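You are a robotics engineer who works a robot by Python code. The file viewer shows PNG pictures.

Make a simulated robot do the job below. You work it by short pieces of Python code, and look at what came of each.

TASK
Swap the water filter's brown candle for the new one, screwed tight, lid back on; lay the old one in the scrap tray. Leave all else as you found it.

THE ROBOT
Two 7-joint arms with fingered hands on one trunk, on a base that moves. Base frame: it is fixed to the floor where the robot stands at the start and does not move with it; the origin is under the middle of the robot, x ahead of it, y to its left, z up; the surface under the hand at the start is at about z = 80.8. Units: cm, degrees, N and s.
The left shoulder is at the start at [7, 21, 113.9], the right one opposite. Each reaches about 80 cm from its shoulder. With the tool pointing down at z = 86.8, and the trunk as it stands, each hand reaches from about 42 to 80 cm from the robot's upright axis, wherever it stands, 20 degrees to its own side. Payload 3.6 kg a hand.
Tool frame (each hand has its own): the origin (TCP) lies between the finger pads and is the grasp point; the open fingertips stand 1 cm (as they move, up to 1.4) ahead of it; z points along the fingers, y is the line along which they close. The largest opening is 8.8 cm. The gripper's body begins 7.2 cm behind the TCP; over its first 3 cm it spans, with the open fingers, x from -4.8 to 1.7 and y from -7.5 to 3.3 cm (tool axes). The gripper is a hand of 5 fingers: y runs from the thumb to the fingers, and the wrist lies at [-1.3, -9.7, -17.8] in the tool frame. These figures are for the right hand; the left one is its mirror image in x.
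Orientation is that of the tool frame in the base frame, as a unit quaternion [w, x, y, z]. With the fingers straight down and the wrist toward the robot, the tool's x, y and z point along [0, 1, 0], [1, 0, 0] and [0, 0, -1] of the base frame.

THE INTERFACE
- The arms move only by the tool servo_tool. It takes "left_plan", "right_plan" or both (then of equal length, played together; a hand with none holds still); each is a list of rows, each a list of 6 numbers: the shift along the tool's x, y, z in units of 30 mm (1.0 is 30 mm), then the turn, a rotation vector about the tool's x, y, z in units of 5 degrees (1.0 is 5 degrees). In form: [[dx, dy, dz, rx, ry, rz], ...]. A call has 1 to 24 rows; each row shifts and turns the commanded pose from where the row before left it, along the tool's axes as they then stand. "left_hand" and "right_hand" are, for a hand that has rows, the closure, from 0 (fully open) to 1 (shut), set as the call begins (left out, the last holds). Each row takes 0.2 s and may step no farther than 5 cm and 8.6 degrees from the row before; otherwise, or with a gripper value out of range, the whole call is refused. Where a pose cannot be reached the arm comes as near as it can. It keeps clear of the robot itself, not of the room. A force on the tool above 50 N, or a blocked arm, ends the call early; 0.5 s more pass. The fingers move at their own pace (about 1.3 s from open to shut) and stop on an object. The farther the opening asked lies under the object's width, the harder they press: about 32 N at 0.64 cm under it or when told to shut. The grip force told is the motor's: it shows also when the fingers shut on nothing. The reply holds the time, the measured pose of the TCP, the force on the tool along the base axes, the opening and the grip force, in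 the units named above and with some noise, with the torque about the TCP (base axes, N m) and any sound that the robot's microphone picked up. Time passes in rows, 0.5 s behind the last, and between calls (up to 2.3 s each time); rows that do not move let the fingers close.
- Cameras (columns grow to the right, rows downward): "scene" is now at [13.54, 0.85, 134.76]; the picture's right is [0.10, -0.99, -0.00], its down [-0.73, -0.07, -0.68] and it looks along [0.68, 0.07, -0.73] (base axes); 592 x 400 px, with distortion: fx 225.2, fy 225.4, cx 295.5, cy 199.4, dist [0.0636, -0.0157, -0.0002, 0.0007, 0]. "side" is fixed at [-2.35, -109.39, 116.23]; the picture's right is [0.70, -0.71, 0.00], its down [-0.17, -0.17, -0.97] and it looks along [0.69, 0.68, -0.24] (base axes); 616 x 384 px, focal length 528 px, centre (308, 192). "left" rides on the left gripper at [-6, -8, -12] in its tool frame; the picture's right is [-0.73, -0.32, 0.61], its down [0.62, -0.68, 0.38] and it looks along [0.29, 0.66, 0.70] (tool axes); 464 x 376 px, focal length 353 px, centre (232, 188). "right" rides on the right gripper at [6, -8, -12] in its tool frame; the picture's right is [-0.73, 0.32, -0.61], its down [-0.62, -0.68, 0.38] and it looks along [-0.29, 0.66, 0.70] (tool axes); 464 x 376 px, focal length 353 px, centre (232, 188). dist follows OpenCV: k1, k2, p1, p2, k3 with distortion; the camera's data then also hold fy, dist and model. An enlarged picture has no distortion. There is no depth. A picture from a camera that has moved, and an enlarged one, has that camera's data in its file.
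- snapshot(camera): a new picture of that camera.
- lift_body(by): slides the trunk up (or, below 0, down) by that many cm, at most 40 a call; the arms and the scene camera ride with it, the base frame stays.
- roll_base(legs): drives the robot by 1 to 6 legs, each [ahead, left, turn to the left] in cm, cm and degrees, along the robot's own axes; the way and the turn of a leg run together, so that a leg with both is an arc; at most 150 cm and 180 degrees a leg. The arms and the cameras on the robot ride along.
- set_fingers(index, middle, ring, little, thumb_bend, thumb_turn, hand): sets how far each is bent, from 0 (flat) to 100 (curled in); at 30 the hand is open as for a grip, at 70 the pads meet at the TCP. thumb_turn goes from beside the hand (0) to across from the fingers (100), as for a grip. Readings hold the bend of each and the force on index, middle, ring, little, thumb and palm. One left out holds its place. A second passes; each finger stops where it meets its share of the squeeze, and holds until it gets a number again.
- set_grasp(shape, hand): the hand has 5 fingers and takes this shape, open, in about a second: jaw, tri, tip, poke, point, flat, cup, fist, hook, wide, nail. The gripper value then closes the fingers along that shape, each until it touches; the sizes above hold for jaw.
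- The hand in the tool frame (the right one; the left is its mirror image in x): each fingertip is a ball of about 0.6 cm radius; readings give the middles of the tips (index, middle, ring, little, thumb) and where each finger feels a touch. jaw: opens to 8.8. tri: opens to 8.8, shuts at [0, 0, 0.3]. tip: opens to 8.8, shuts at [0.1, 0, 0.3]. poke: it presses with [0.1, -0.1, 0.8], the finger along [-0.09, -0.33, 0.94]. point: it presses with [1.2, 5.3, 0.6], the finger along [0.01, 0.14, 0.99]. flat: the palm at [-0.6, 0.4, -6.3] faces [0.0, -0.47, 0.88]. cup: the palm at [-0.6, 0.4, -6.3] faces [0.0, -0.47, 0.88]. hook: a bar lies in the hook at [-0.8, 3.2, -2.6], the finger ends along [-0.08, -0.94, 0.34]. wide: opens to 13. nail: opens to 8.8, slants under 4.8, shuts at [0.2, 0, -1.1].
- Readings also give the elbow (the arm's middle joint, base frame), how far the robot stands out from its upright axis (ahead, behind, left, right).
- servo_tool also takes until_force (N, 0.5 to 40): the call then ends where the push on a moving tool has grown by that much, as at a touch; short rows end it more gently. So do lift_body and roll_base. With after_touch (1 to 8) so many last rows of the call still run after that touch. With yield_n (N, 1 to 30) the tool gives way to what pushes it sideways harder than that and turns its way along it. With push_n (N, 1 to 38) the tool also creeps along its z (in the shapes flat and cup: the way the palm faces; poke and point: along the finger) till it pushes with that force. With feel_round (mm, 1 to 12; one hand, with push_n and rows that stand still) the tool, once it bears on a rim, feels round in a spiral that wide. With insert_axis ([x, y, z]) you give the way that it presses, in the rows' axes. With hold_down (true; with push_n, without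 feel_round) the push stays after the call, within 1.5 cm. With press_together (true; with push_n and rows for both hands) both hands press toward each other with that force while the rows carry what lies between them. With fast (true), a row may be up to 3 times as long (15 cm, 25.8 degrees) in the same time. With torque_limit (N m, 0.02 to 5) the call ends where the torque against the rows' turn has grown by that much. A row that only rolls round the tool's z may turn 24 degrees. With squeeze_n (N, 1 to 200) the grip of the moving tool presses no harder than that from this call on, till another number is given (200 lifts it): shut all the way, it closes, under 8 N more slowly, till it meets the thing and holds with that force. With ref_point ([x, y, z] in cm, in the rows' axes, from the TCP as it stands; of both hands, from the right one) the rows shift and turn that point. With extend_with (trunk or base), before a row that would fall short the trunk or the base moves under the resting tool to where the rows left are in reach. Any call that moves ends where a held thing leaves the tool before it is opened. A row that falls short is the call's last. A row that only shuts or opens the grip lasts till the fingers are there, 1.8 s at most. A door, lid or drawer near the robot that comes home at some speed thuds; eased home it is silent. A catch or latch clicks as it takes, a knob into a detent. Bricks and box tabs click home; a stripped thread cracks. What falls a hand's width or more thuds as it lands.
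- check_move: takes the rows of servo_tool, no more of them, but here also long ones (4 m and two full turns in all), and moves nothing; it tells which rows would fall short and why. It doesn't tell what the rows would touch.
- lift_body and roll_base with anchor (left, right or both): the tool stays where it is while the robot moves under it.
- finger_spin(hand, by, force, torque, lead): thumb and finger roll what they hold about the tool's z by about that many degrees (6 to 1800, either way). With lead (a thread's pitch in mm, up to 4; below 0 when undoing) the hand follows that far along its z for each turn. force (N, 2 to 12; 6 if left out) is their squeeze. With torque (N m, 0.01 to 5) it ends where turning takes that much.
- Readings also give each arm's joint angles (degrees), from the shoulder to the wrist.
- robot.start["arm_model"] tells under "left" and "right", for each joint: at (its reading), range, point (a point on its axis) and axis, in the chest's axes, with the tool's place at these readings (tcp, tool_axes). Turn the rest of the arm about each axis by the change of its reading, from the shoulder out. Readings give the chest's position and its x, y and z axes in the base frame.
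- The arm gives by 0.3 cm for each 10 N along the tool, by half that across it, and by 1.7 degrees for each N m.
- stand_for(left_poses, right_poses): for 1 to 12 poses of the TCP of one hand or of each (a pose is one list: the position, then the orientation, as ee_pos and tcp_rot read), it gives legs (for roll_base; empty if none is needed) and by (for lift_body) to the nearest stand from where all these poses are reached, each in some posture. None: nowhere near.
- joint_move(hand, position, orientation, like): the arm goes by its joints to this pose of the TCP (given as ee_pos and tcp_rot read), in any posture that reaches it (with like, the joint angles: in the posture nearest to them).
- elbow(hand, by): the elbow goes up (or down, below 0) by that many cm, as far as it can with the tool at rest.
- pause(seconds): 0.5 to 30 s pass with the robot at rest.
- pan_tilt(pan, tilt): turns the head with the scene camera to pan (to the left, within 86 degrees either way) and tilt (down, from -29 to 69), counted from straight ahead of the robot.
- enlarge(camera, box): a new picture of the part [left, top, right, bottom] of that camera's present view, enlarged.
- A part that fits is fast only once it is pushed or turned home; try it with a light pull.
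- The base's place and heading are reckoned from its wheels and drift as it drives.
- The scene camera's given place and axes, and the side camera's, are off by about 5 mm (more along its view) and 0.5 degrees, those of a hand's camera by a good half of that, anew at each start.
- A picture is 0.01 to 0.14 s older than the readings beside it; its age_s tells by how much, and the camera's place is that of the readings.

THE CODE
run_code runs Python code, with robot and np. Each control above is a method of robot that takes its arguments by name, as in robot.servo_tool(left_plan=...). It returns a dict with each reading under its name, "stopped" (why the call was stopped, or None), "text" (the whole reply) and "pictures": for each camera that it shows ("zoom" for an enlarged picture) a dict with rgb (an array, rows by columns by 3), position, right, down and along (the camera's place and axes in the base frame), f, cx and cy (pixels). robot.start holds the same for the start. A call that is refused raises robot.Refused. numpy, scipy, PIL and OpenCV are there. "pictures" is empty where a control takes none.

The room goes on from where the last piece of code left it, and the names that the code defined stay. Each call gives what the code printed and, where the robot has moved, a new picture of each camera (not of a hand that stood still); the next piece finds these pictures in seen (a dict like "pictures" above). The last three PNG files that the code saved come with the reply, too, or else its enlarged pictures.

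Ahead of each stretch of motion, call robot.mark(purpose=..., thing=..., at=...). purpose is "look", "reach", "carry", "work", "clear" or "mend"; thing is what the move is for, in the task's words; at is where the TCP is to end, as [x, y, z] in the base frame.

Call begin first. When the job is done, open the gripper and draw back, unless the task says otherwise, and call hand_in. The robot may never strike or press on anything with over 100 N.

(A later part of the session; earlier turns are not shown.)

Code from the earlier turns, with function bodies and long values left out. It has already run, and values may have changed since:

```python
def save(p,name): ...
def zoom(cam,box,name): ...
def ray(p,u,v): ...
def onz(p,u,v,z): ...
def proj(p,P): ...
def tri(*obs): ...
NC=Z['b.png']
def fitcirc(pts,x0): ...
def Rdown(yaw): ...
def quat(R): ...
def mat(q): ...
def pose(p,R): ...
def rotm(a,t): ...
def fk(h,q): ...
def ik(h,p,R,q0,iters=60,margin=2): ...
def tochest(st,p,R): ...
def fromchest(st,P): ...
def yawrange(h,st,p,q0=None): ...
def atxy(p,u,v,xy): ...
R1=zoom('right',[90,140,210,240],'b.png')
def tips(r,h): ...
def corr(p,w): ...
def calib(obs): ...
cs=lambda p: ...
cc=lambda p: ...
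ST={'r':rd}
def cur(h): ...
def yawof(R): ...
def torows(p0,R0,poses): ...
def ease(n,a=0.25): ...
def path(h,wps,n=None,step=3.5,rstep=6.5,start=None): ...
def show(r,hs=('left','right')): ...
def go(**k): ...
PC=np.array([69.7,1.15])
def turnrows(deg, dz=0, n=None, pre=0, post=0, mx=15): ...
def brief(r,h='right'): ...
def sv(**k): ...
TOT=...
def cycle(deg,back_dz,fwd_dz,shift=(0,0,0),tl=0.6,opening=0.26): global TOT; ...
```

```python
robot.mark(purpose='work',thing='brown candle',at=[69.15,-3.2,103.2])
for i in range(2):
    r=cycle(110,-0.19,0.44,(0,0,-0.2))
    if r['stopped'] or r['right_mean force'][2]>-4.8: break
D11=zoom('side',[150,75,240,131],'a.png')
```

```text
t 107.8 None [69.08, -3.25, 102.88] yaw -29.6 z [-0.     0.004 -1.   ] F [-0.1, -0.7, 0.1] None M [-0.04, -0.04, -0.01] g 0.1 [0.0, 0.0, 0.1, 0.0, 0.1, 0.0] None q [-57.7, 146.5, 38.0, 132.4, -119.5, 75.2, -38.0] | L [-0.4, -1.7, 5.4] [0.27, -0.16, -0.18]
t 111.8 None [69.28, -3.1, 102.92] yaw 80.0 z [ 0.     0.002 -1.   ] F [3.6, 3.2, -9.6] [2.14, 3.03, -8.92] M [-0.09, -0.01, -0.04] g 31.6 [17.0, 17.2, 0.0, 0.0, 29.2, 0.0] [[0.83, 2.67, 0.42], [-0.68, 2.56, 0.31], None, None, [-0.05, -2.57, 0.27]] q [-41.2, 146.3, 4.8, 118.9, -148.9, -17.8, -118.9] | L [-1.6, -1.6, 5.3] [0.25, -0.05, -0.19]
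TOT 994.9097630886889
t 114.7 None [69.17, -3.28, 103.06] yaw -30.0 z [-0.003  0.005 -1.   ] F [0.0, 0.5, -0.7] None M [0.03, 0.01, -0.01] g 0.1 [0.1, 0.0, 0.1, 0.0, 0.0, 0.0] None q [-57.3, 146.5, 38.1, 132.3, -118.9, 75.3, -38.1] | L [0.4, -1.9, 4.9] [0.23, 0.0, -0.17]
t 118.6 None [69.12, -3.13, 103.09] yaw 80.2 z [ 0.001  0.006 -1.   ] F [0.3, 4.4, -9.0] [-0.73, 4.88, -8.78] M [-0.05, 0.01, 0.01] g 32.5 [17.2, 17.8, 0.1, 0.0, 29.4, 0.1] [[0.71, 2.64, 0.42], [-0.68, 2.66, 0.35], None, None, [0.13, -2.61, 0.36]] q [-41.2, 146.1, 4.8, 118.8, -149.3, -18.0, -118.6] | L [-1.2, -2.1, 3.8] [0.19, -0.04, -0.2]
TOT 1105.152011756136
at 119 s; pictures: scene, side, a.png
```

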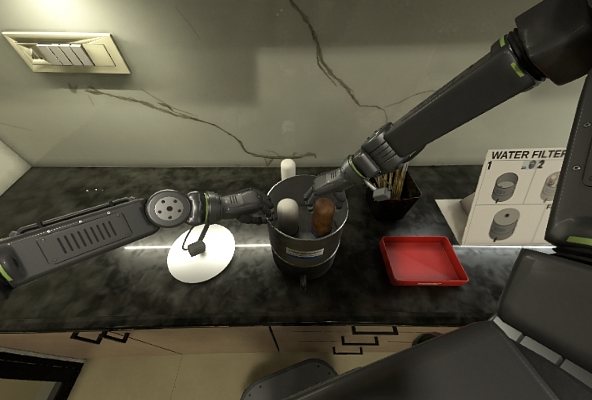

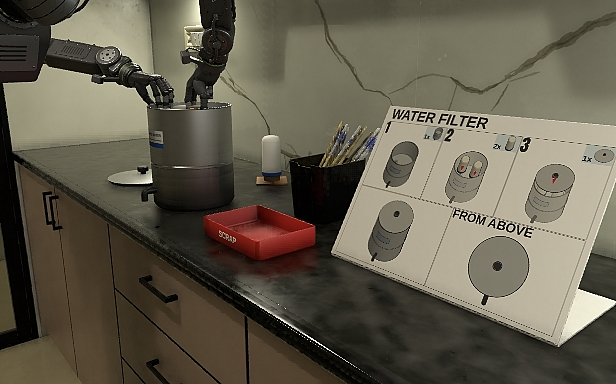

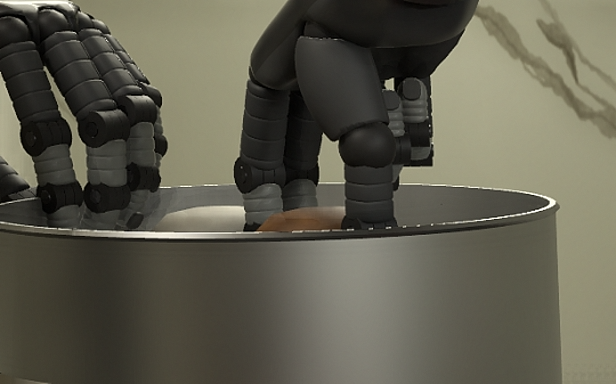

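```python
robot.mark(purpose='work',thing='brown candle',at=[69.15,-3.2,103.3])
for i in range(2):
    r=cycle(110,-0.16,0.41,(0,0.04 if i==0 else 0,-0.2))
    if r['stopped'] or r['right_mean force'][2]>-4.8: break
D11=zoom('side',[150,75,240,131],'a.png')
P5=zoom('scene',[275,180,350,250],'c.png')
```

```text
t 121.5 None [69.12, -3.23, 103.05] yaw -29.7 z [ 0.004  0.005 -1.   ] F [-0.6, -0.4, 0.2] None M [0.0, 0.0, 0.03] g 0.1 [0.0, 0.1, 0.0, 0.0, 0.0, 0.1] None q [-57.6, 146.0, 38.6, 132.6, -119.3, 75.9, -38.2] | L [-0.2, -1.2, 4.5] [0.22, -0.05, -0.2]
t 125.6 None [69.01, -3.24, 103.27] yaw 80.4 z [-0.002  0.004 -1.   ] F [-0.2, 4.5, -6.0] [-0.68, 3.33, -7.12] M [-0.05, 0.01, -0.05] g 31.5 [16.9, 17.5, 0.0, 0.1, 29.9, 0.0] [[0.68, 2.57, 0.32], [-0.73, 2.54, 0.49], None, None, [-0.12, -2.6, 0.28]] q [-41.1, 146.7, 4.5, 118.8, -148.1, -18.4, -119.5] | L [-0.7, -3.2, 4.1] [0.24, -0.02, -0.21]
TOT 1215.2532515271757
t 128.7 None [69.13, -3.21, 103.07] yaw -29.8 z [ 0.001  0.005 -1.   ] F [0.7, -0.6, -0.1] None M [0.03, 0.04, -0.02] g 0.0 [0.0, 0.1, 0.0, 0.0, 0.1, 0.0] None q [-57.2, 146.2, 38.4, 132.6, -118.9, 75.7, -38.2] | L [-1.4, -1.4, 4.4] [0.18, -0.04, -0.18]
t 132.6 None [69.37, -3.19, 103.37] yaw 80.1 z [ 0.002  0.002 -1.   ] F [2.3, 2.4, -6.5] [2.0, 1.79, -5.6] M [-0.11, -0.01, -0.04] g 32.1 [15.9, 16.8, 0.0, 0.1, 29.6, 0.1] [[0.68, 2.61, 0.23], [-0.57, 2.57, 0.32], None, None, [0.05, -2.64, 0.17]] q [-40.8, 146.4, 4.7, 119.0, -149.3, -17.9, -118.3] | L [-3.4, -1.5, 4.1] [0.23, -0.03, -0.24]
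TOT 1325.2251126350075
at 133 s; pictures: scene, side, a.png, c.png
```

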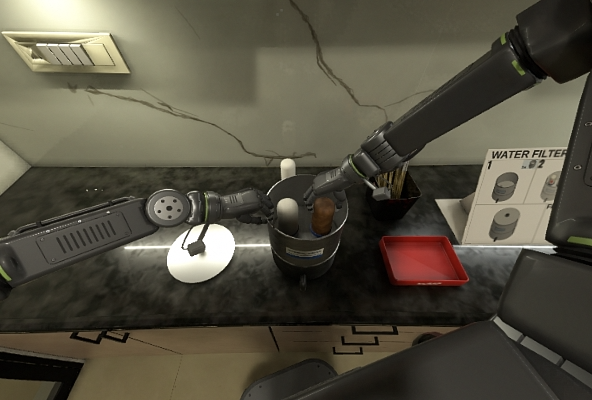

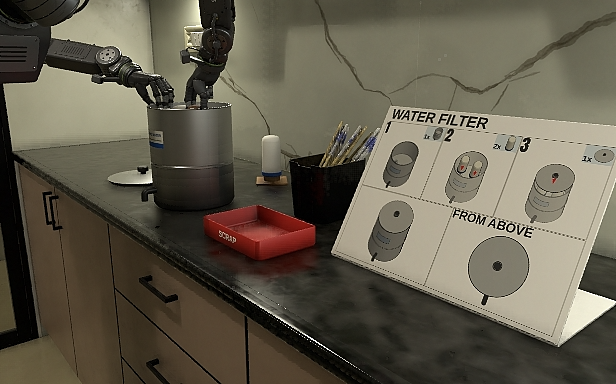

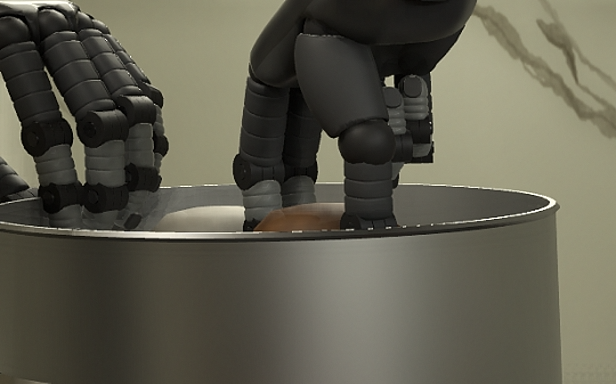

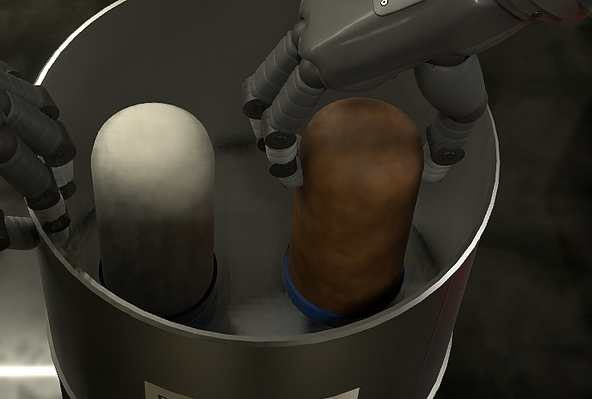

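```python
robot.mark(purpose='work',thing='brown candle',at=[69.2,-3.2,103.5])
for i in range(2):
    r=cycle(110,-0.17,0.42,(0,0,-0.2))
    if r['stopped'] or r['right_mean force'][2]>-4.5: break
D11=zoom('side',[150,75,240,131],'a.png')
```

```text
t 135.6 None [69.15, -3.26, 103.18] yaw -29.7 z [ 0.001  0.005 -1.   ] F [-0.2, 0.0, 0.7] None M [0.02, -0.02, -0.01] g 0.1 [0.0, 0.0, 0.0, 0.0, 0.0, 0.0] None q [-57.1, 146.3, 38.4, 132.6, -118.9, 75.6, -38.2] | L [-0.9, -0.4, 4.3] [0.18, -0.03, -0.11]
t 139.7 None [69.31, -3.16, 103.42] yaw 80.1 z [ 0.002  0.004 -1.   ] F [2.9, 2.0, -5.6] [1.85, 0.58, -5.77] M [-0.05, 0.0, -0.03] g 32.0 [16.7, 15.5, 0.0, 0.0, 30.5, 0.0] [[0.72, 2.73, 0.26], [-0.79, 2.61, 0.39], None, None, [0.1, -2.57, 0.31]] q [-40.8, 146.3, 4.7, 118.9, -149.6, -18.0, -118.1] | L [-3.2, -0.3, 3.5] [0.25, -0.1, -0.14]
TOT 1435.0979094000968
t 142.5 None [69.09, -3.12, 103.33] yaw -30.0 z [-0.002  0.003 -1.   ] F [-0.3, -0.6, -0.2] None M [-0.01, -0.01, -0.01] g 0.0 [0.1, 0.0, 0.0, 0.0, 0.1, 0.0] None q [-57.8, 145.2, 39.8, 132.5, -118.5, 76.8, -39.5] | L [-0.2, -0.7, 4.3] [0.15, -0.04, -0.1]
t 146.9 None [69.09, -3.34, 103.71] yaw 80.0 z [ 0.003  0.01  -1.   ] F [-0.2, 0.7, -2.7] [-0.4, -0.18, -1.82] M [-0.02, 0.0, 0.02] g 31.7 [15.1, 15.9, 0.0, 0.0, 31.0, 0.0] [[0.77, 2.46, 0.31], [-0.76, 2.35, 0.26], None, None, [0.01, -2.77, 0.38]] q [-40.3, 146.4, 4.2, 119.1, -148.0, -18.5, -119.5] | L [-1.0, -0.3, 3.6] [0.16, -0.09, -0.12]
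TOT 1545.112419031095
at 147 s; pictures: scene, right, side, a.png
```

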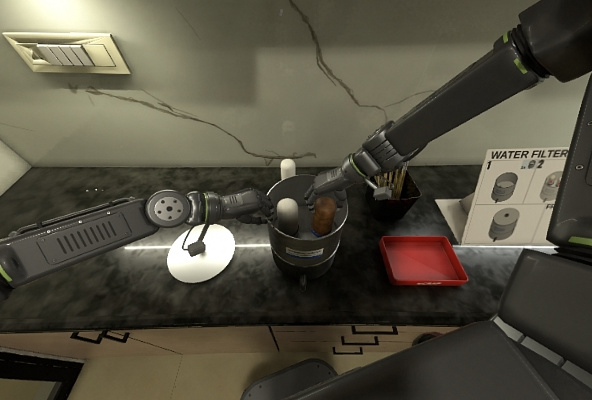

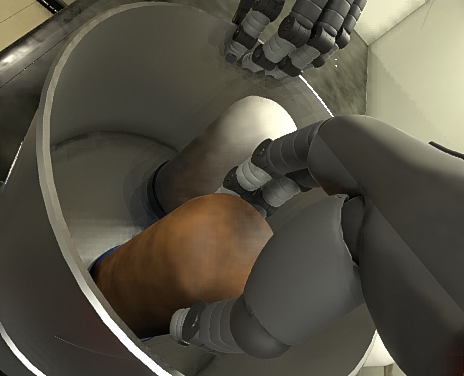

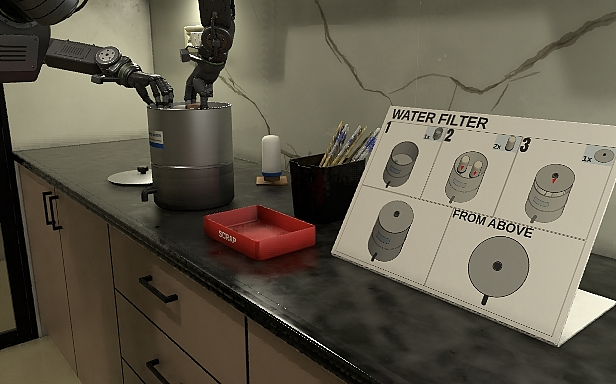

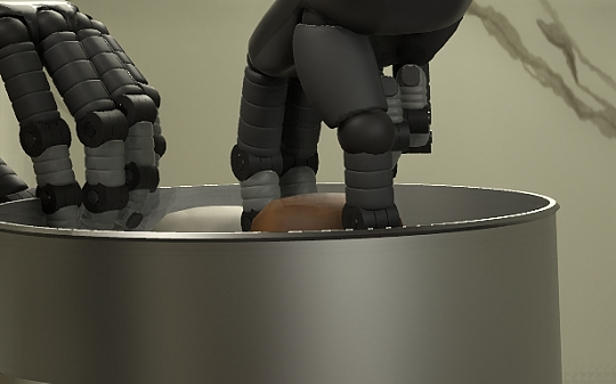

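```python
FREE=cur('right')
P6=zoom('scene',[275,180,350,250],'c.png')
def Rt(yaw,tilt): return Rdown(yaw)@rotm([0,1,0],np.radians(tilt))
p,R=cur('right')
W_=[(p+[0,0,2],R),([69.15,-3.2,111],Rdown(60)),([69.1,-3.5,118.5],Rdown(35)),([66,-20,117],Rt(5,10)),([62,-32,103],Rt(-20,45)),([60.4,-34.8,90],Rt(-25,65)),([60.4,-34.8,87],Rt(-25,65))]
print(robot.check_move(right_plan=torows(p,R,[(np.array(a,float),b) for a,b in W_]))['text'])
T1=zoom('scene',[365,190,525,300],'b.png')
print([onz(cc(T1),*uv,84.85).round(1) for uv in [(55,172),(308,170),(378,325),(98,328)]])
```

```text
right hand would fall short: row 3, 4 (row 3: joint 2, 5 at its end (1 is at the shoulder); short by 7.6 cm and 26.0 degrees; another posture of the arm reaches the last pose; with extend_with the robot looks for a place from which the rows are in reach)
right fingertips at the last pose, as now bent (base frame): [[63.2, -35.3, 87.8], [62.9, -35.9, 86.4], [57.6, -39.9, 87.6], [57.2, -40.6, 86.8], [57.7, -33.2, 87.0]]
[array([ 69.3, -21.4,  84.8]), array([ 66.9, -43.4,  84.8]), array([ 53.4, -41.5,  84.8]), array([ 55.8, -20.1,  84.8])]
at 147 s; pictures: scene, side, c.png, b.png
```

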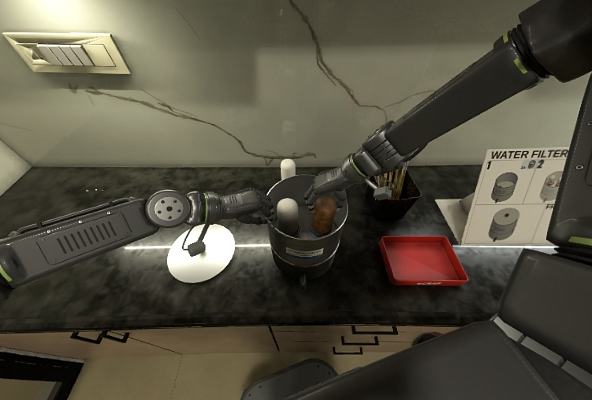

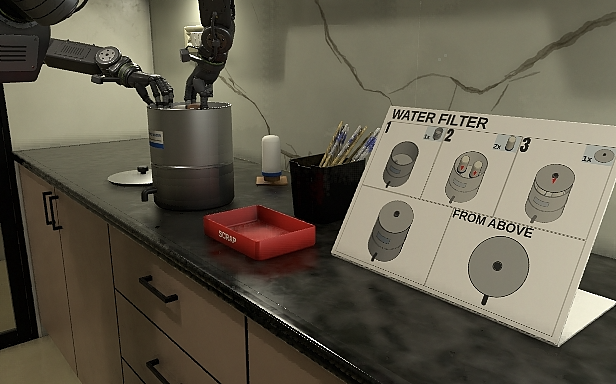

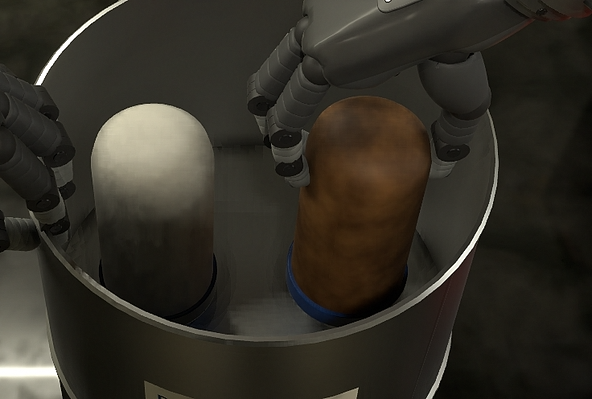

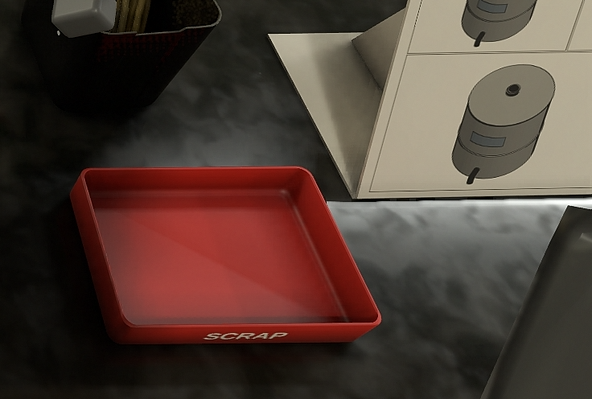

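```python
def chk(h,W,**k):
    p,R=cur(h)
    t=robot.check_move(**{h+'_plan':torows(p,R,[(np.array(a,float),b) for a,b in W])})['text']
    return [l for l in t.split('\n') if 'fingertips' not in l]
for y1,y2 in [(80,80),(70,70),(40,20),(20,10),(10,0),(0,-10),(-10,-20)]:
    W_=[(p+[0,0,2],R),([69.15,-3.2,109],Rdown(y1)),([69.15,-3.2,114],Rdown(y2)),([69.1,-3.5,118.5],Rdown(y2)),([66,-20,117],Rt(min(y2,5),10)),([62,-32,103],Rt(-20,45)),([60.4,-34.8,90],Rt(-25,65)),([60.4,-34.8,87],Rt(-25,65))]
    print(y1,y2,chk('right',W_))
```

```text
80 80 ['right hand would fall short: row 3, 4, 5 (row 3: joint 2, 5 at its end (1 is at the shoulder); short by 4.1 cm and 1.0 degrees; another posture of the arm reaches the last pose; with extend_with the robot looks for a place from which the rows are in reach)']
70 70 ['right hand would fall short: row 3, 4, 5 (row 3: joint 2, 5 at its end (1 is at the shoulder); short by 3.1 cm and 1.0 degrees; another posture of the arm reaches the last pose; with extend_with the robot looks for a place from which the rows are in reach)']
40 20 ['right hand would fall short: row 7, 8 (row 7: joint 2, 7 at its end (1 is at the shoulder); short by 9.7 cm and 15.0 degrees; another posture of the arm reaches the last pose; with extend_with the robot looks for a place from which the rows are in reach)']
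20 10 ['right hand would fall short: row 7, 8 (row 7: joint 2, 7 at its end (1 is at the shoulder); short by 9.6 cm and 15.0 degrees; another posture of the arm reaches the last pose; with extend_with the robot looks for a place from which the rows are in reach)']
10 0 ['right hand would fall short: row 7, 8 (row 7: joint 2, 7 at its end (1 is at the shoulder); short by 9.6 cm and 15.0 degrees; another posture of the arm reaches the last pose; with extend_with the robot looks for a place from which the rows are in reach)']
0 -10 ['right hand would fall short: row 7, 8 (row 7: joint 2, 7 at its end (1 is at the shoulder); short by 9.6 cm and 15.0 degrees; another posture of the arm reaches the last pose; with extend_with the robot looks for a place from which the rows are in reach)']
-10 -20 ['every row is in reach']
at 147 s; pictures: scene, side
```

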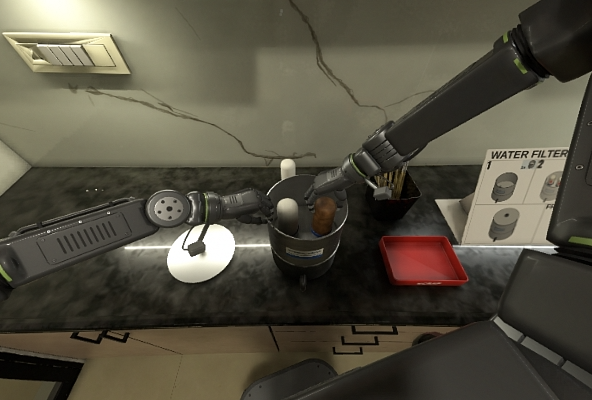

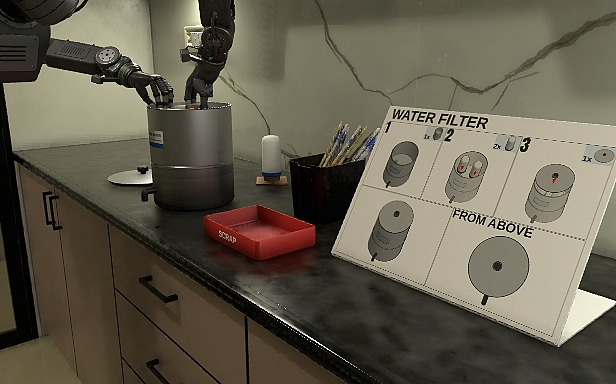

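```python
p,R=cur('right')
up=[(p+[0,0,z],R) for z in (0.4,1.0,1.8)]
rows=torows(p,R,up)+path('right',[([69.15,-3.2,109.5],Rdown(-5)),([69.15,-3.2,114],Rdown(-20)),([69.1,-3.4,118.5],Rdown(-20))],n=19,start=up[-1],rstep=8)
print(np.abs(np.array(rows)).max(0))
t=robot.check_move(right_plan=rows)['text'];print(t)
if 'every row' in t:
    robot.mark(purpose='carry',thing='brown candle',at=[60.4,-34.8,87.6])
    r=go(right_plan=rows)
    D12=zoom('side',[150,30,240,120],'a.png')
    P7=zoom('scene',[270,120,360,250],'b.png')
    R5=zoom('right',[0,150,280,376],'c.png')
```

```text
[0.03117434 0.00663051 0.80721681 0.00821063 0.00600709 1.34788769]
every row is in reach
right fingertips at the last pose, as now bent (base frame): [[72.0, -3.3, 118.2], [71.4, -4.8, 118.2], [68.1, -5.0, 124.0], [67.6, -5.9, 124.4], [66.2, -2.1, 118.2]]
t 151.9 stopped: None
right [69.05, -3.18, 118.43] yaw -19.8 z [-0.003 -0.002 -1.   ] F [-0.8, -0.6, -1.2] M [0.0, 0.0, 0.0] w 3.49 g 33.0 ff [17.2, 15.8, 0.0, 0.1, 31.1, 0.0] q [-29.8, 139.3, 42.3, 133.4, -95.7, 73.4, -68.3] elb [51.22, -26.64, 147.89]
  >> left_touch: [[-0.57, 0.75, -1.1], [1.02, 0.05, 0.23], [2.46, 0.64, -0.33], [3.6, 1.06, -0.77], [0.01, -0.39, 0.38]]
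  >> right_touch: [[0.81, 2.51, 0.25], [-0.53, 2.34, 0.27], -, -, [0.26, -2.79, 0.34]]
  >> right joints allow a turn about the tool's z of: [20.0, -70.0]
at 152 s; pictures: scene, right, side, a.png, b.png, c.png
```

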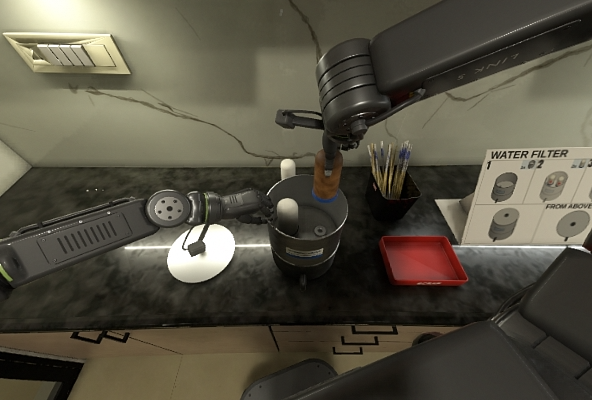

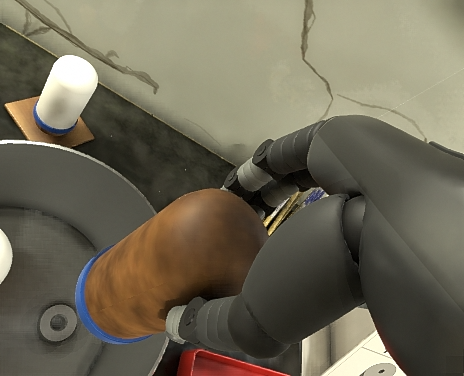

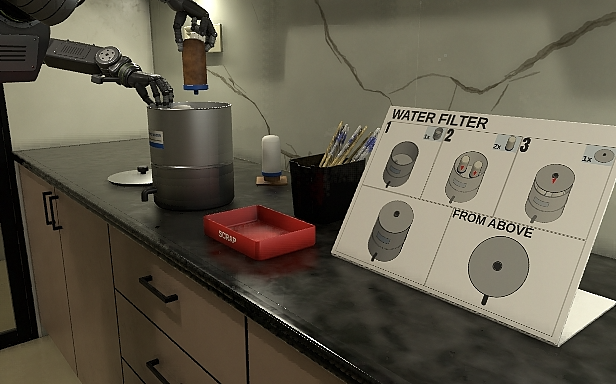

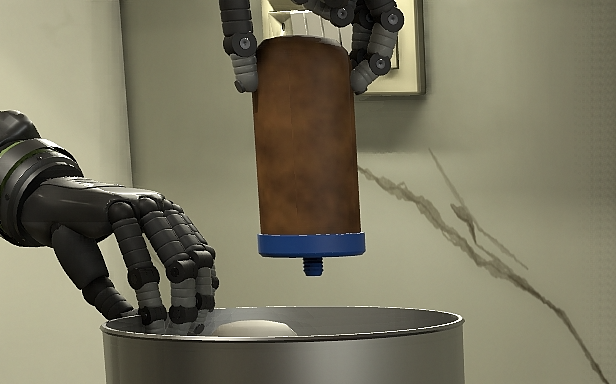

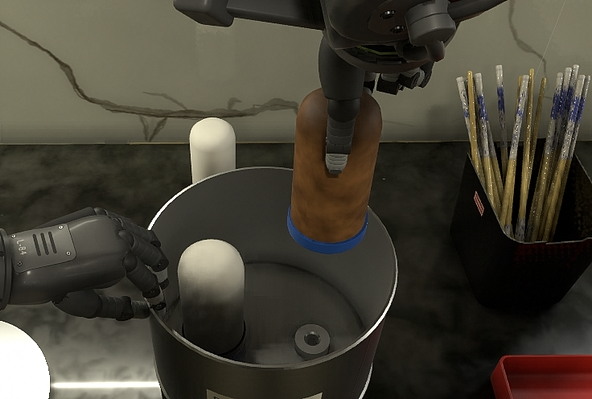

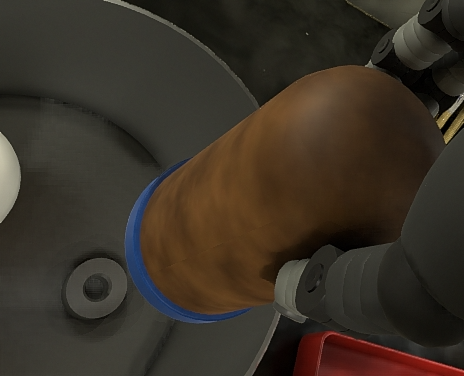

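```python
OLDr=r
P8=zoom('scene',[300,215,345,246],'a.png')
R6=zoom('right',[25,290,105,355],'b.png')
R7=zoom('right',[0,45,130,150],'c.png')
print('stub tip',atxy(cs(D12),314,276,(69.05,-3.2)),'stub root',atxy(cs(D12),313,257,(69.05,-3.2)),'top',atxy(cs(D12),303,36,(69.05,-3.2)))
print('stub width',np.linalg.norm(atxy(cs(D12),303,264,(69.05,-3.2))-atxy(cs(D12),324,264,(69.05,-3.2))))
print('socket',tri((cc(P7),312.5,338),(R5,97,287)))
print(proj(cs(D12),tips(r,'right')).round(0),proj(cc(P7),tips(r,'right')).round(0))
```

```text
stub tip [ 68.94  -3.13 107.81] stub root [ 68.94  -3.13 108.84] top [ 69.    -3.16 120.46]
stub width 1.1317685275708969
socket (array([68.81826784, -3.0178157 , 92.98895055]), [0.18, 0.18])
[[350.  82.]
 [357.  81.]
 [304. -34.]
 [306. -45.]
 [248.  81.]] [[338. 101.]
 [361. 104.]
 [395.  60.]
 [412.  57.]
 [336. 160.]]
at 152 s; pictures: a.png, b.png, c.png
```

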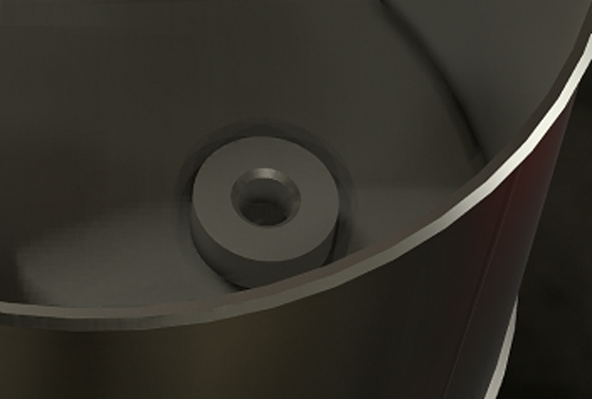

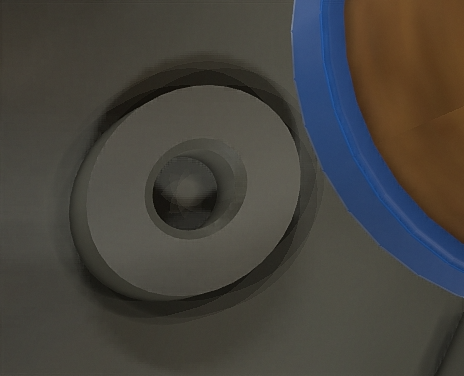

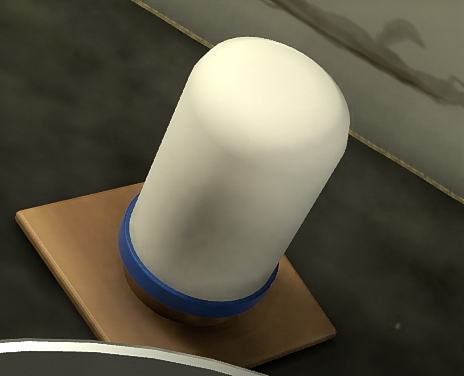

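```python
print('socket',tri((cc(P8),265.5,198.5),(R6,194,190)),onz(cc(P8),265.5,198.5,93.1),onz(R6,194,190,93.1))
print('new',tri((R7,270,112),(R1,309,119),(cs(NC),300,102)),tri((R7,270,112),(cs(NC),300,102)))
C=np.array([onz(cc(T1),*uv,84.85) for uv in [(82,169),(305,168),(381,322),(123,327)]]);print(C.round(1),C.mean(0))
for W_ in ([([66,-20,117],Rt(-20,10)),([62,-32,103],Rt(-22,45)),([60.4,-34.8,90],Rt(-25,65)),([60.4,-34.8,87],Rt(-25,65))],
           [([66,-18,117.5],Rt(-20,5)),([62,-32,103],Rt(-22,45)),([60.4,-34.8,90],Rt(-25,65)),([60.4,-34.8,87],Rt(-25,65))]):
    print(chk('right',W_))
    rows=path('right',W_[:3]); print(len(rows),np.abs(np.array(rows)).max(0)); print(robot.check_move(right_plan=rows)['text'])
```

```text
socket (array([68.77450953, -3.00636815, 92.94173315]), [0.15, 0.15]) [68.70174829 -3.12569857 93.1       ] [68.74416623 -2.82063483 93.1       ]
new (array([97.95866033,  3.62388328, 92.206285  ]), [0.04, 0.03, 0.02]) (array([97.93457993,  3.60598992, 92.20719817]), [0.03, 0.03])
[[ 69.3 -23.9  84.8]
 [ 67.1 -43.3  84.8]
 [ 53.6 -41.9  84.8]
 [ 55.6 -22.   84.8]] [ 61.4180884  -32.76461586  84.85      ]
['every row is in reach']
18 [1.08598172 0.19306008 0.52258135 0.11760267 1.18236286 0.08234628]
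every row is in reach
right fingertips at the last pose, as now bent (base frame): [[63.2, -35.5, 90.7], [62.7, -36.0, 89.3], [57.6, -40.0, 90.5], [57.2, -40.7, 89.8], [57.8, -33.2, 90.1]]
['right hand would fall short: row 2 (row 2: joint 4 at its end (1 is at the shoulder); short by 19.4 cm and 38.0 degrees; another posture of the arm reaches the last pose; with extend_with the robot looks for a place from which the rows are in reach)']
18 [1.08565894 0.16060329 0.49032479 0.11925278 1.19941004 0.08350169]
every row is in reach
right fingertips at the last pose, as now bent (base frame): [[63.2, -35.4, 90.7], [62.7, -35.9, 89.3], [57.6, -40.0, 90.5], [57.2, -40.6, 89.8], [57.8, -33.2, 90.1]]
at 152 s; pictures: scene, side
```

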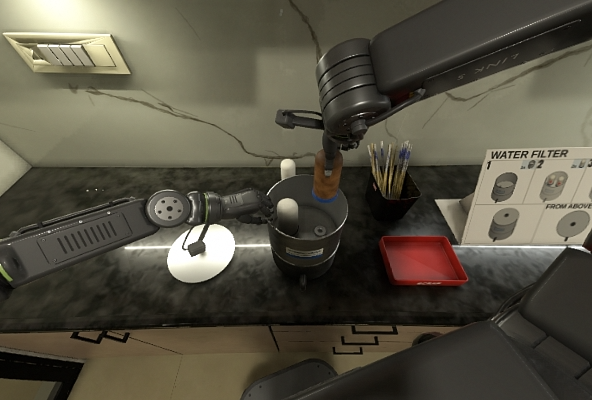

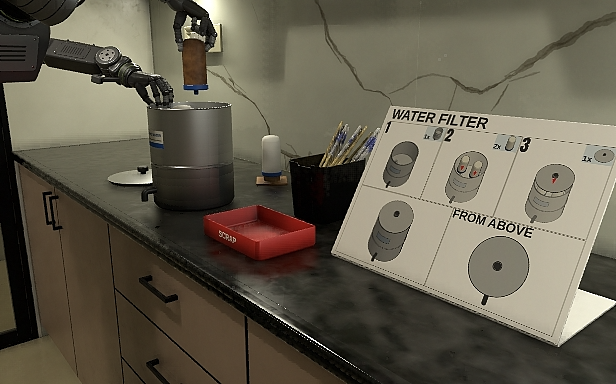

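```python
W_=[([67.5,-19,117],Rt(-20,8)),([63.5,-31.5,103],Rt(-22,45)),([60.3,-34.8,90],Rt(-25,65))]
rows=path('right',W_,n=20)
t=robot.check_move(right_plan=rows)['text'];print(t)
if 'every row' in t:
    robot.mark(purpose='carry',thing='brown candle',at=[60.3,-34.8,87.6])
    r=go(right_plan=rows)
    D13=zoom('side',[170,130,370,270],'a.png')
    T2=zoom('scene',[365,190,525,300],'b.png')
```

```text
every row is in reach
right fingertips at the last pose, as now bent (base frame): [[63.1, -35.4, 90.7], [62.6, -35.9, 89.3], [57.5, -40.0, 90.5], [57.1, -40.6, 89.8], [57.7, -33.2, 90.1]]
t 156.5 stopped: None
right [60.41, -34.77, 90.04] yaw -25.2 z [ 0.386  0.819 -0.423] F [-0.5, 0.0, -2.7] M [-0.1, 0.02, -0.01] w 3.48 g 32.3 ff [15.8, 15.5, 0.0, 0.1, 31.6, 0.0] q [24.4, 90.9, -107.3, 86.5, -106.6, -64.6, -99.5] elb [40.02, -41.36, 125.01]
  >> left_touch: [[-0.5, 0.71, -1.04], [0.81, 0.05, 0.1], [2.38, 0.64, -0.29], [3.77, 1.04, -0.69], [0.05, -0.4, 0.25]]
  >> right_touch: [[0.72, 2.5, 0.36], [-0.87, 2.32, 0.29], -, -, [0.05, -2.69, 0.3]]
  >> right joints allow a turn about the tool's z of: [50.0, -20.0]
at 157 s; pictures: scene, right, side, a.png, b.png
```

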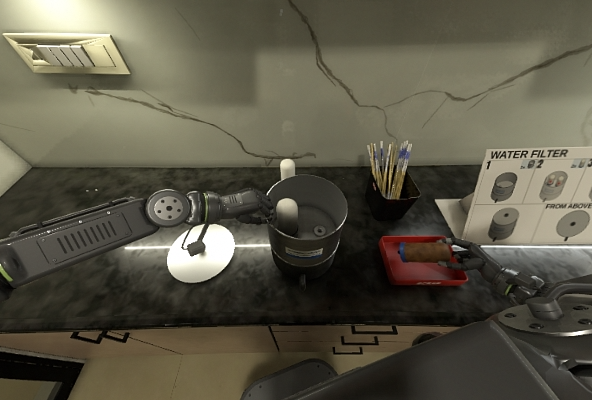

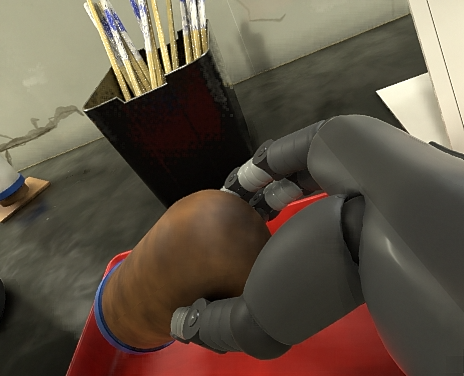

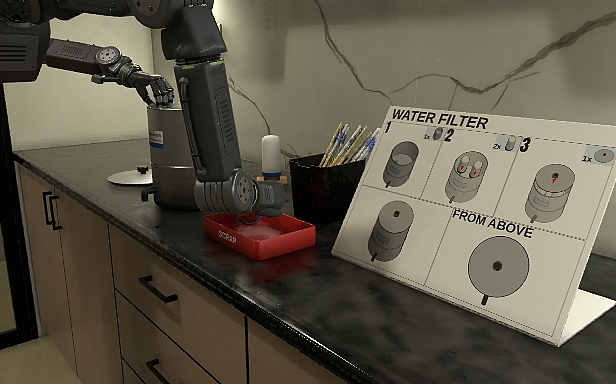

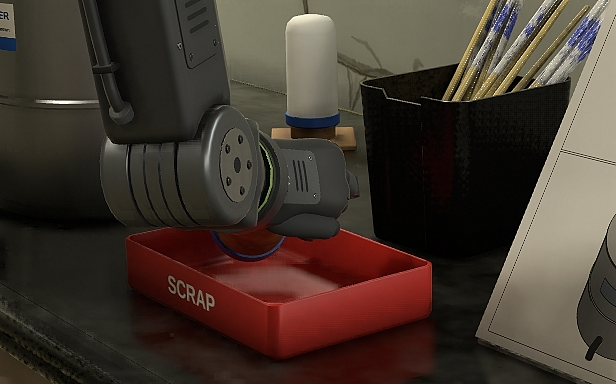

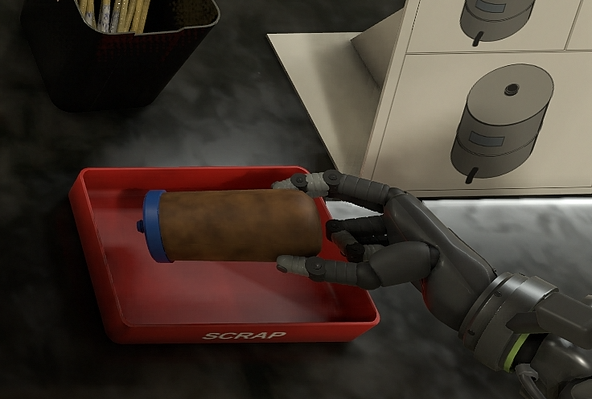

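```python
p,R=cur('right')
R2=Rt(-25,68)
poses=[(p+[0,0.1,-1.0],Rt(-25,66.5)),(p+[0,0.2,-1.8],R2)]+[(p+[0,0.2,-z],R2) for z in (2.3,2.7,3.0,3.3,3.6)]
r=go(right_plan=torows(p,R,poses),until_force=2.5)
D13=zoom('side',[190,160,330,260],'a.png')
T2=zoom('scene',[365,190,525,300],'b.png')
```

```text
t 158.8 stopped: stopped in row 7 (right hand): the force on the tool changed by as much as was asked; the commanded pose now lies on the row's line, as far along as the tool got
right [60.4, -34.64, 87.23] yaw -25.0 z [ 0.393  0.842 -0.371] F [-0.2, 1.3, -1.3] M [0.0, 0.0, -0.02] w 3.46 g 32.1 ff [16.8, 13.3, 0.1, 0.1, 30.6, 0.0] q [21.8, 83.1, -108.1, 77.4, -105.0, -70.6, -96.4] elb [40.66, -40.61, 121.07]
  >> left_touch: [[-0.52, 0.68, -0.93], [0.8, 0.11, 0.15], [2.41, 0.58, -0.28], [3.71, 1.09, -0.65], [-0.01, -0.39, 0.35]]
  >> right_touch: [[0.78, 2.5, 0.33], [-0.8, 2.43, 0.33], -, -, [-0.03, -2.75, 0.23]]
  >> right joints allow a turn about the tool's z of: [50.0, -10.0]
  >> stopped in row 7 (right hand): the force on the tool changed by as much as was asked; the commanded pose now lies on the row's line, as far along as the tool got
at 159 s; pictures: scene, right, side, a.png, b.png
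```

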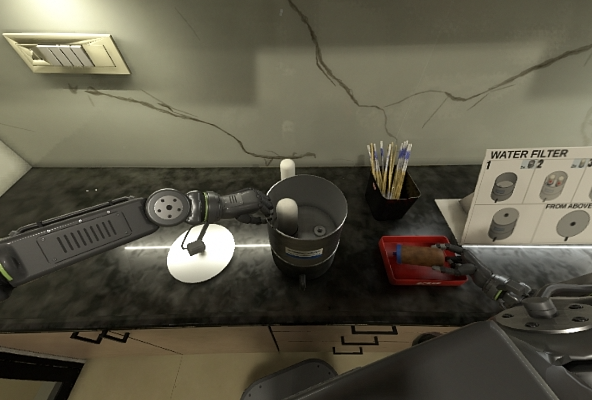

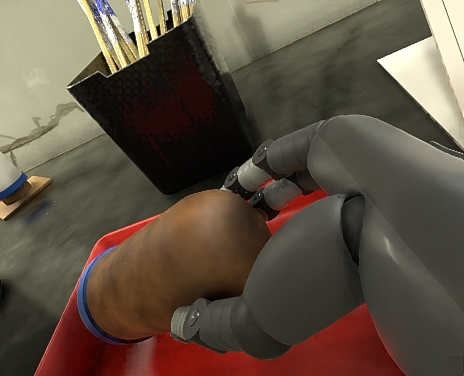

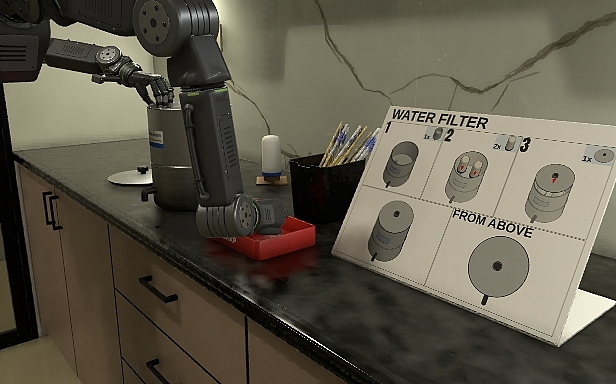

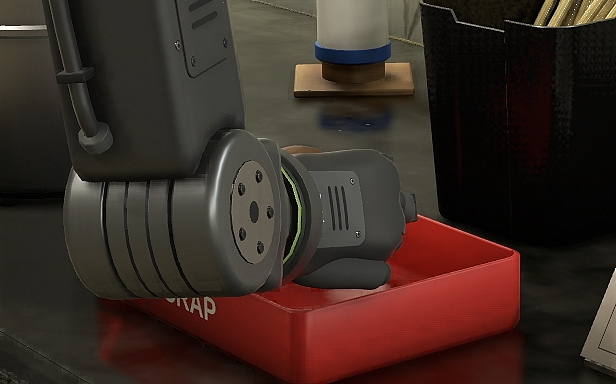

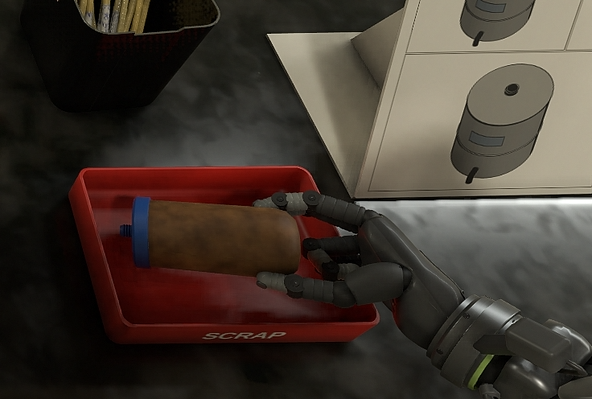

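```python
robot.mark(purpose='clear',thing='brown candle',at=[60.4,-34.6,87.2])
r=go(right_plan=[[0]*6]*3,right_hand=0.15)
T2=zoom('scene',[365,190,525,300],'b.png')
NW=np.array([97.95,3.6])
p,R=cur('right')
for yw in (0,10,20):
    W_=[(p+[-0.5,-1,6],Rt(-25,62)),([66,-27,107],Rt(-12,28)),([78,-13,113],Rt(yw-5,3)),([93,0.5,109],Rdown(yw)),([*NW,99],Rdown(yw)),([*NW,92],Rdown(yw)),([*NW,100],Rdown(yw)),([92,2,118.5],Rdown(yw)),([69.1,-3.2,118.5],Rdown(yw)),([69.1,-3.2,104],Rdown(60)),([69.1,-3.2,103],Rdown(80)),([69.1,-3.2,103],Rdown(-30))]
    print(yw,chk('right',W_))
```

```text
t 160.6 stopped: None
right [60.4, -34.62, 87.26] yaw -25.0 z [ 0.393  0.842 -0.371] F [0.2, 0.5, 0.3] M [0.01, -0.03, -0.01] w 7.5 g 0.2 ff [0.0, 0.0, 0.0, 0.1, 0.0, 0.0] q [21.8, 83.1, -108.1, 77.4, -105.0, -70.5, -96.4] elb [40.66, -40.61, 121.07]
  >> left_mean force: [-1.64, -0.95, 0.23]
  >> left_touch: [[-0.48, 0.7, -1.05], [1.12, 0.09, 0.25], [2.38, 0.68, -0.33], [3.64, 1.11, -0.88], [0.07, -0.38, 0.27]]
  >> right_mean force: [-0.02, -0.37, -0.6]
  >> right joints allow a turn about the tool's z of: [50.0, -10.0]
0 ['right hand would fall short: row 11, 12 (row 11: joint 7 at its end (1 is at the shoulder); short by 0.9 cm and 18.0 degrees; another posture of the arm reaches the last pose; with extend_with the robot looks for a place from which the rows are in reach)']
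10 ['right hand would fall short: row 11, 12 (row 11: joint 7 at its end (1 is at the shoulder); short by 0.9 cm and 18.0 degrees; another posture of the arm reaches the last pose; with extend_with the robot looks for a place from which the rows are in reach)']
20 ['right hand would fall short: row 4, 5, 6, 7, 8, 11 (row 4: joint 1, 2 at its end (1 is at the shoulder); short by 1.0 cm and 0.0 degrees; another posture of the arm reaches the last pose; with extend_with the robot looks for a place from which the rows are in reach)']
at 161 s; pictures: scene, right, side, b.png
```

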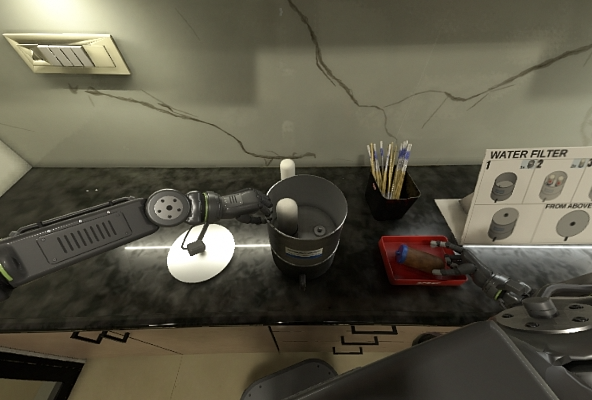

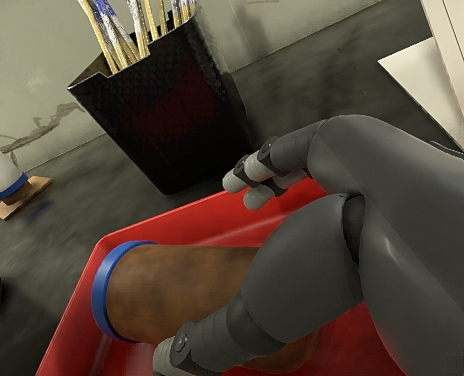

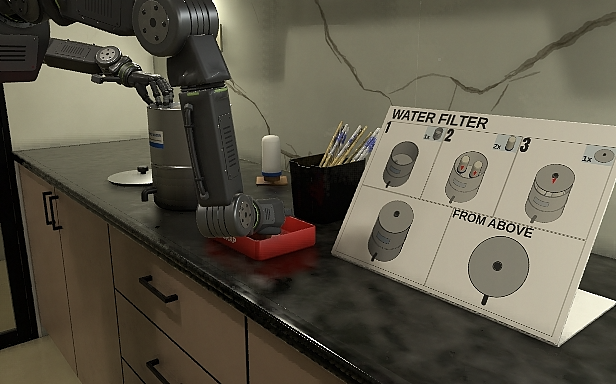

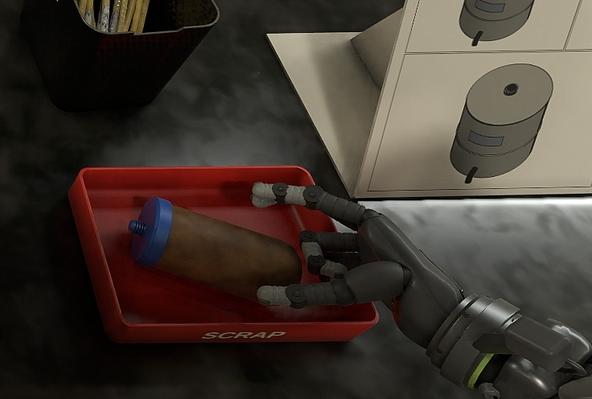

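```python
p,R=cur('right')
W_=[(p+[-0.5,-1,6],Rt(-25,62)),([66,-27,107],Rt(-12,28)),([78,-13,113],Rt(0,3)),([93,0.8,109],Rdown(5)),([*NW,99],Rdown(5))]
rows=path('right',W_,n=24); print(np.abs(np.array(rows)).max(0), max(np.linalg.norm(x[:3]) for x in rows)*3,max(np.linalg.norm(x[3:]) for x in rows)*5)
t=robot.check_move(right_plan=rows)['text'];print(t)
def clear_fore(r,h='right'):
    p=np.array(r[h+'_ee_pos']);R=mat(r[h+'_tcp_rot']);w=p+R@np.array([-1.3 if h=='right' else 1.3,-9.7,-17.8]);e=np.array(r[h+'_elbow'])
    th=np.linspace(0,2*np.pi,180);C=np.c_[PC[0]+10.2*np.cos(th),PC[1]+10.2*np.sin(th),np.full(180,105.1)]
    S=w+np.linspace(0,1,60)[:,None]*(e-w)
    return w.round(1),np.linalg.norm(S[:,None]-C[None],axis=2).min()
if 'every row' in t:
    robot.mark(purpose='reach',thing='new candle',at=[97.95,3.6,92])
    r=go(right_plan=rows,right_hand=0.15)
    print(clear_fore(r))
    D14=zoom('side',[130,20,330,200],'a.png')
    R8=zoom('right',[20,100,360,376],'b.png')
    print(proj(R8,[[*NW,92.2]]))
```

```text
[1.18672819 1.00844898 0.86062098 0.35684187 1.29499075 0.44984183] 4.146113679757889 6.949232483969169
every row is in reach
right fingertips at the last pose, as now bent (base frame): [[102.1, 4.7, 98.3], [102.4, 3.4, 98.4], [97.5, 1.5, 103.4], [97.5, 0.6, 103.9], [93.5, 3.3, 98.5]]
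t 165.1 stopped: None
right [91.42, -0.24, 109.44] yaw 4.5 z [-0.006  0.005 -1.   ] F [-0.8, 0.0, 0.0] M [0.01, 0.03, 0.0] w 7.49 g 0.1 ff [0.1, 0.0, 0.1, 0.0, 0.0, 0.0] q [-65.9, 146.4, 50.3, 82.3, -100.2, 45.9, -116.3] elb [61.27, -21.36, 136.92]
  >> left_touch: [[-0.5, 0.67, -0.99], [1.1, 0.13, 0.19], [2.39, 0.57, -0.33], [3.58, 1.07, -0.65], [0.15, -0.43, 0.38]]
  >> right hand out of reach, approached as far as the arm can: row 19 (row 19: joint 1, 2 at its end (1 is at the shoulder); short by 1.3 cm and 0.0 degrees)
  >> right joints allow a turn about the tool's z of: [0.0, -30.0]
(array([ 82. ,  -2.4, 127.3]), np.float64(22.33116961011193))
[[122.03854397 165.30850992]]
at 165 s; pictures: scene, right, side, a.png, b.png
```

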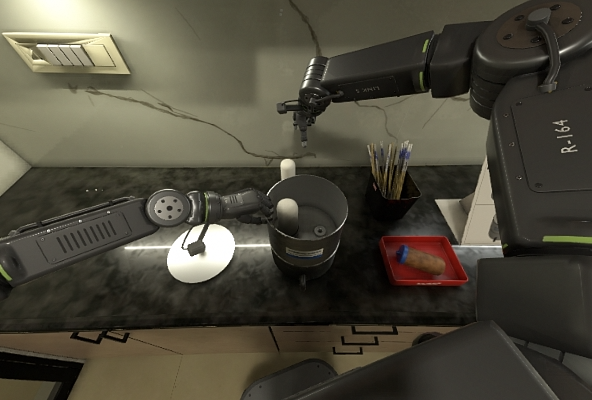

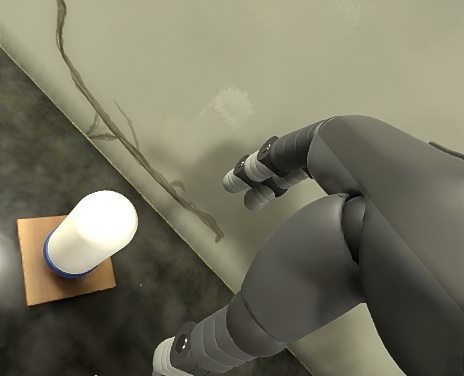

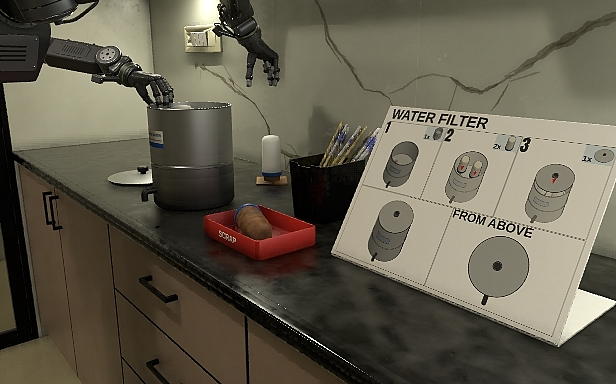

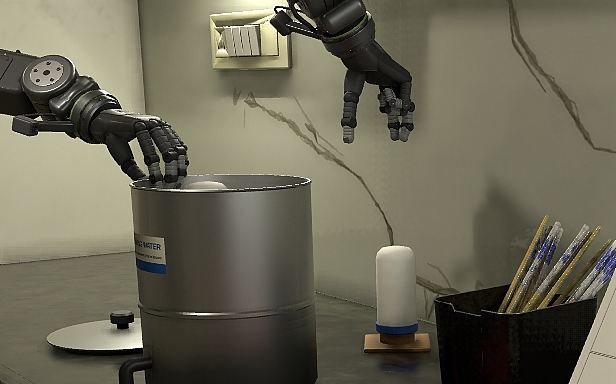

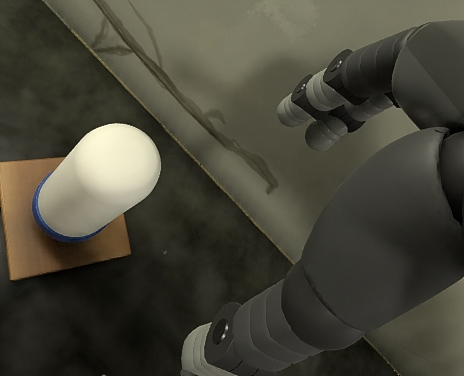

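```python
STAND=(22.7,7.93,11.5,13.8)
def fkb(h,q):
    p,R,P,A=fk(h,q); Rz=rotm([0,0,1],np.radians(11.5))
    return fromchest(STAND,p),Rz@R,fromchest(STAND,P)
q0=np.array(ST['r']['right_joint angles']); print(fkb('right',q0)[0],fkb('right',q0)[2][3])
def simlin(q0,q1):
    out=[fkb('right',q0+(q1-q0)*t) for t in np.linspace(0,1,11)]
    P=np.array([o[0] for o in out]); a,b=P[0],P[-1]
    t=np.clip((P-a)@(b-a)/max(1e-6,(b-a)@(b-a)),0,1); dev=np.linalg.norm(P-(a+t[:,None]*(b-a)),axis=1)
    return P,dev.max(),[round(float(np.degrees(np.arccos(-o[1][2,2])))) for o in out]
for tgt in ([72,-16,114],[70,-20,114],[76,-10,114],[68,-22,114]):
    for seed in ([100,65,-100,115,-110,70,-115],[70,70,-80,115,-110,60,-115]):
        q1,e=ik('right',*tochest(STAND,tgt,Rdown(5)),seed,200)
        P,dev,tl=simlin(q0,q1)
        print(tgt,q1.round(),round(e,2),'dev %.1f'%dev,'zmin %.1f'%P[:,2].min(),'mid',P[[3,5,7]].round().tolist(),max(tl))
print(chk('right',[([*NW,99],Rdown(5))]))
```

```text
[ 9.10516125e+01 -5.25337957e-02  1.09964490e+02] [ 61.15528264 -21.14469542 136.99010685]
code50:10: RuntimeWarning: invalid value encountered in arccos
  return P,dev.max(),[round(float(np.degrees(np.arccos(-o[1][2,2])))) for o in out]
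Traceback (most recent call last):
  File "code50", line 14, in <module>
    P,dev,tl=simlin(q0,q1)
             ~~~~~~^^^^^^^
  File "code50", line 10, in simlin
    return P,dev.max(),[round(float(np.degrees(np.arccos(-o[1][2,2])))) for o in out]
                        ~~~~~^^^^^^^^^^^^^^^^^^^^^^^^^^^^^^^^^^^^^^^^^^
ValueError: cannot convert float NaN to integer
at 165 s; pictures: none, as the robot has not moved
```

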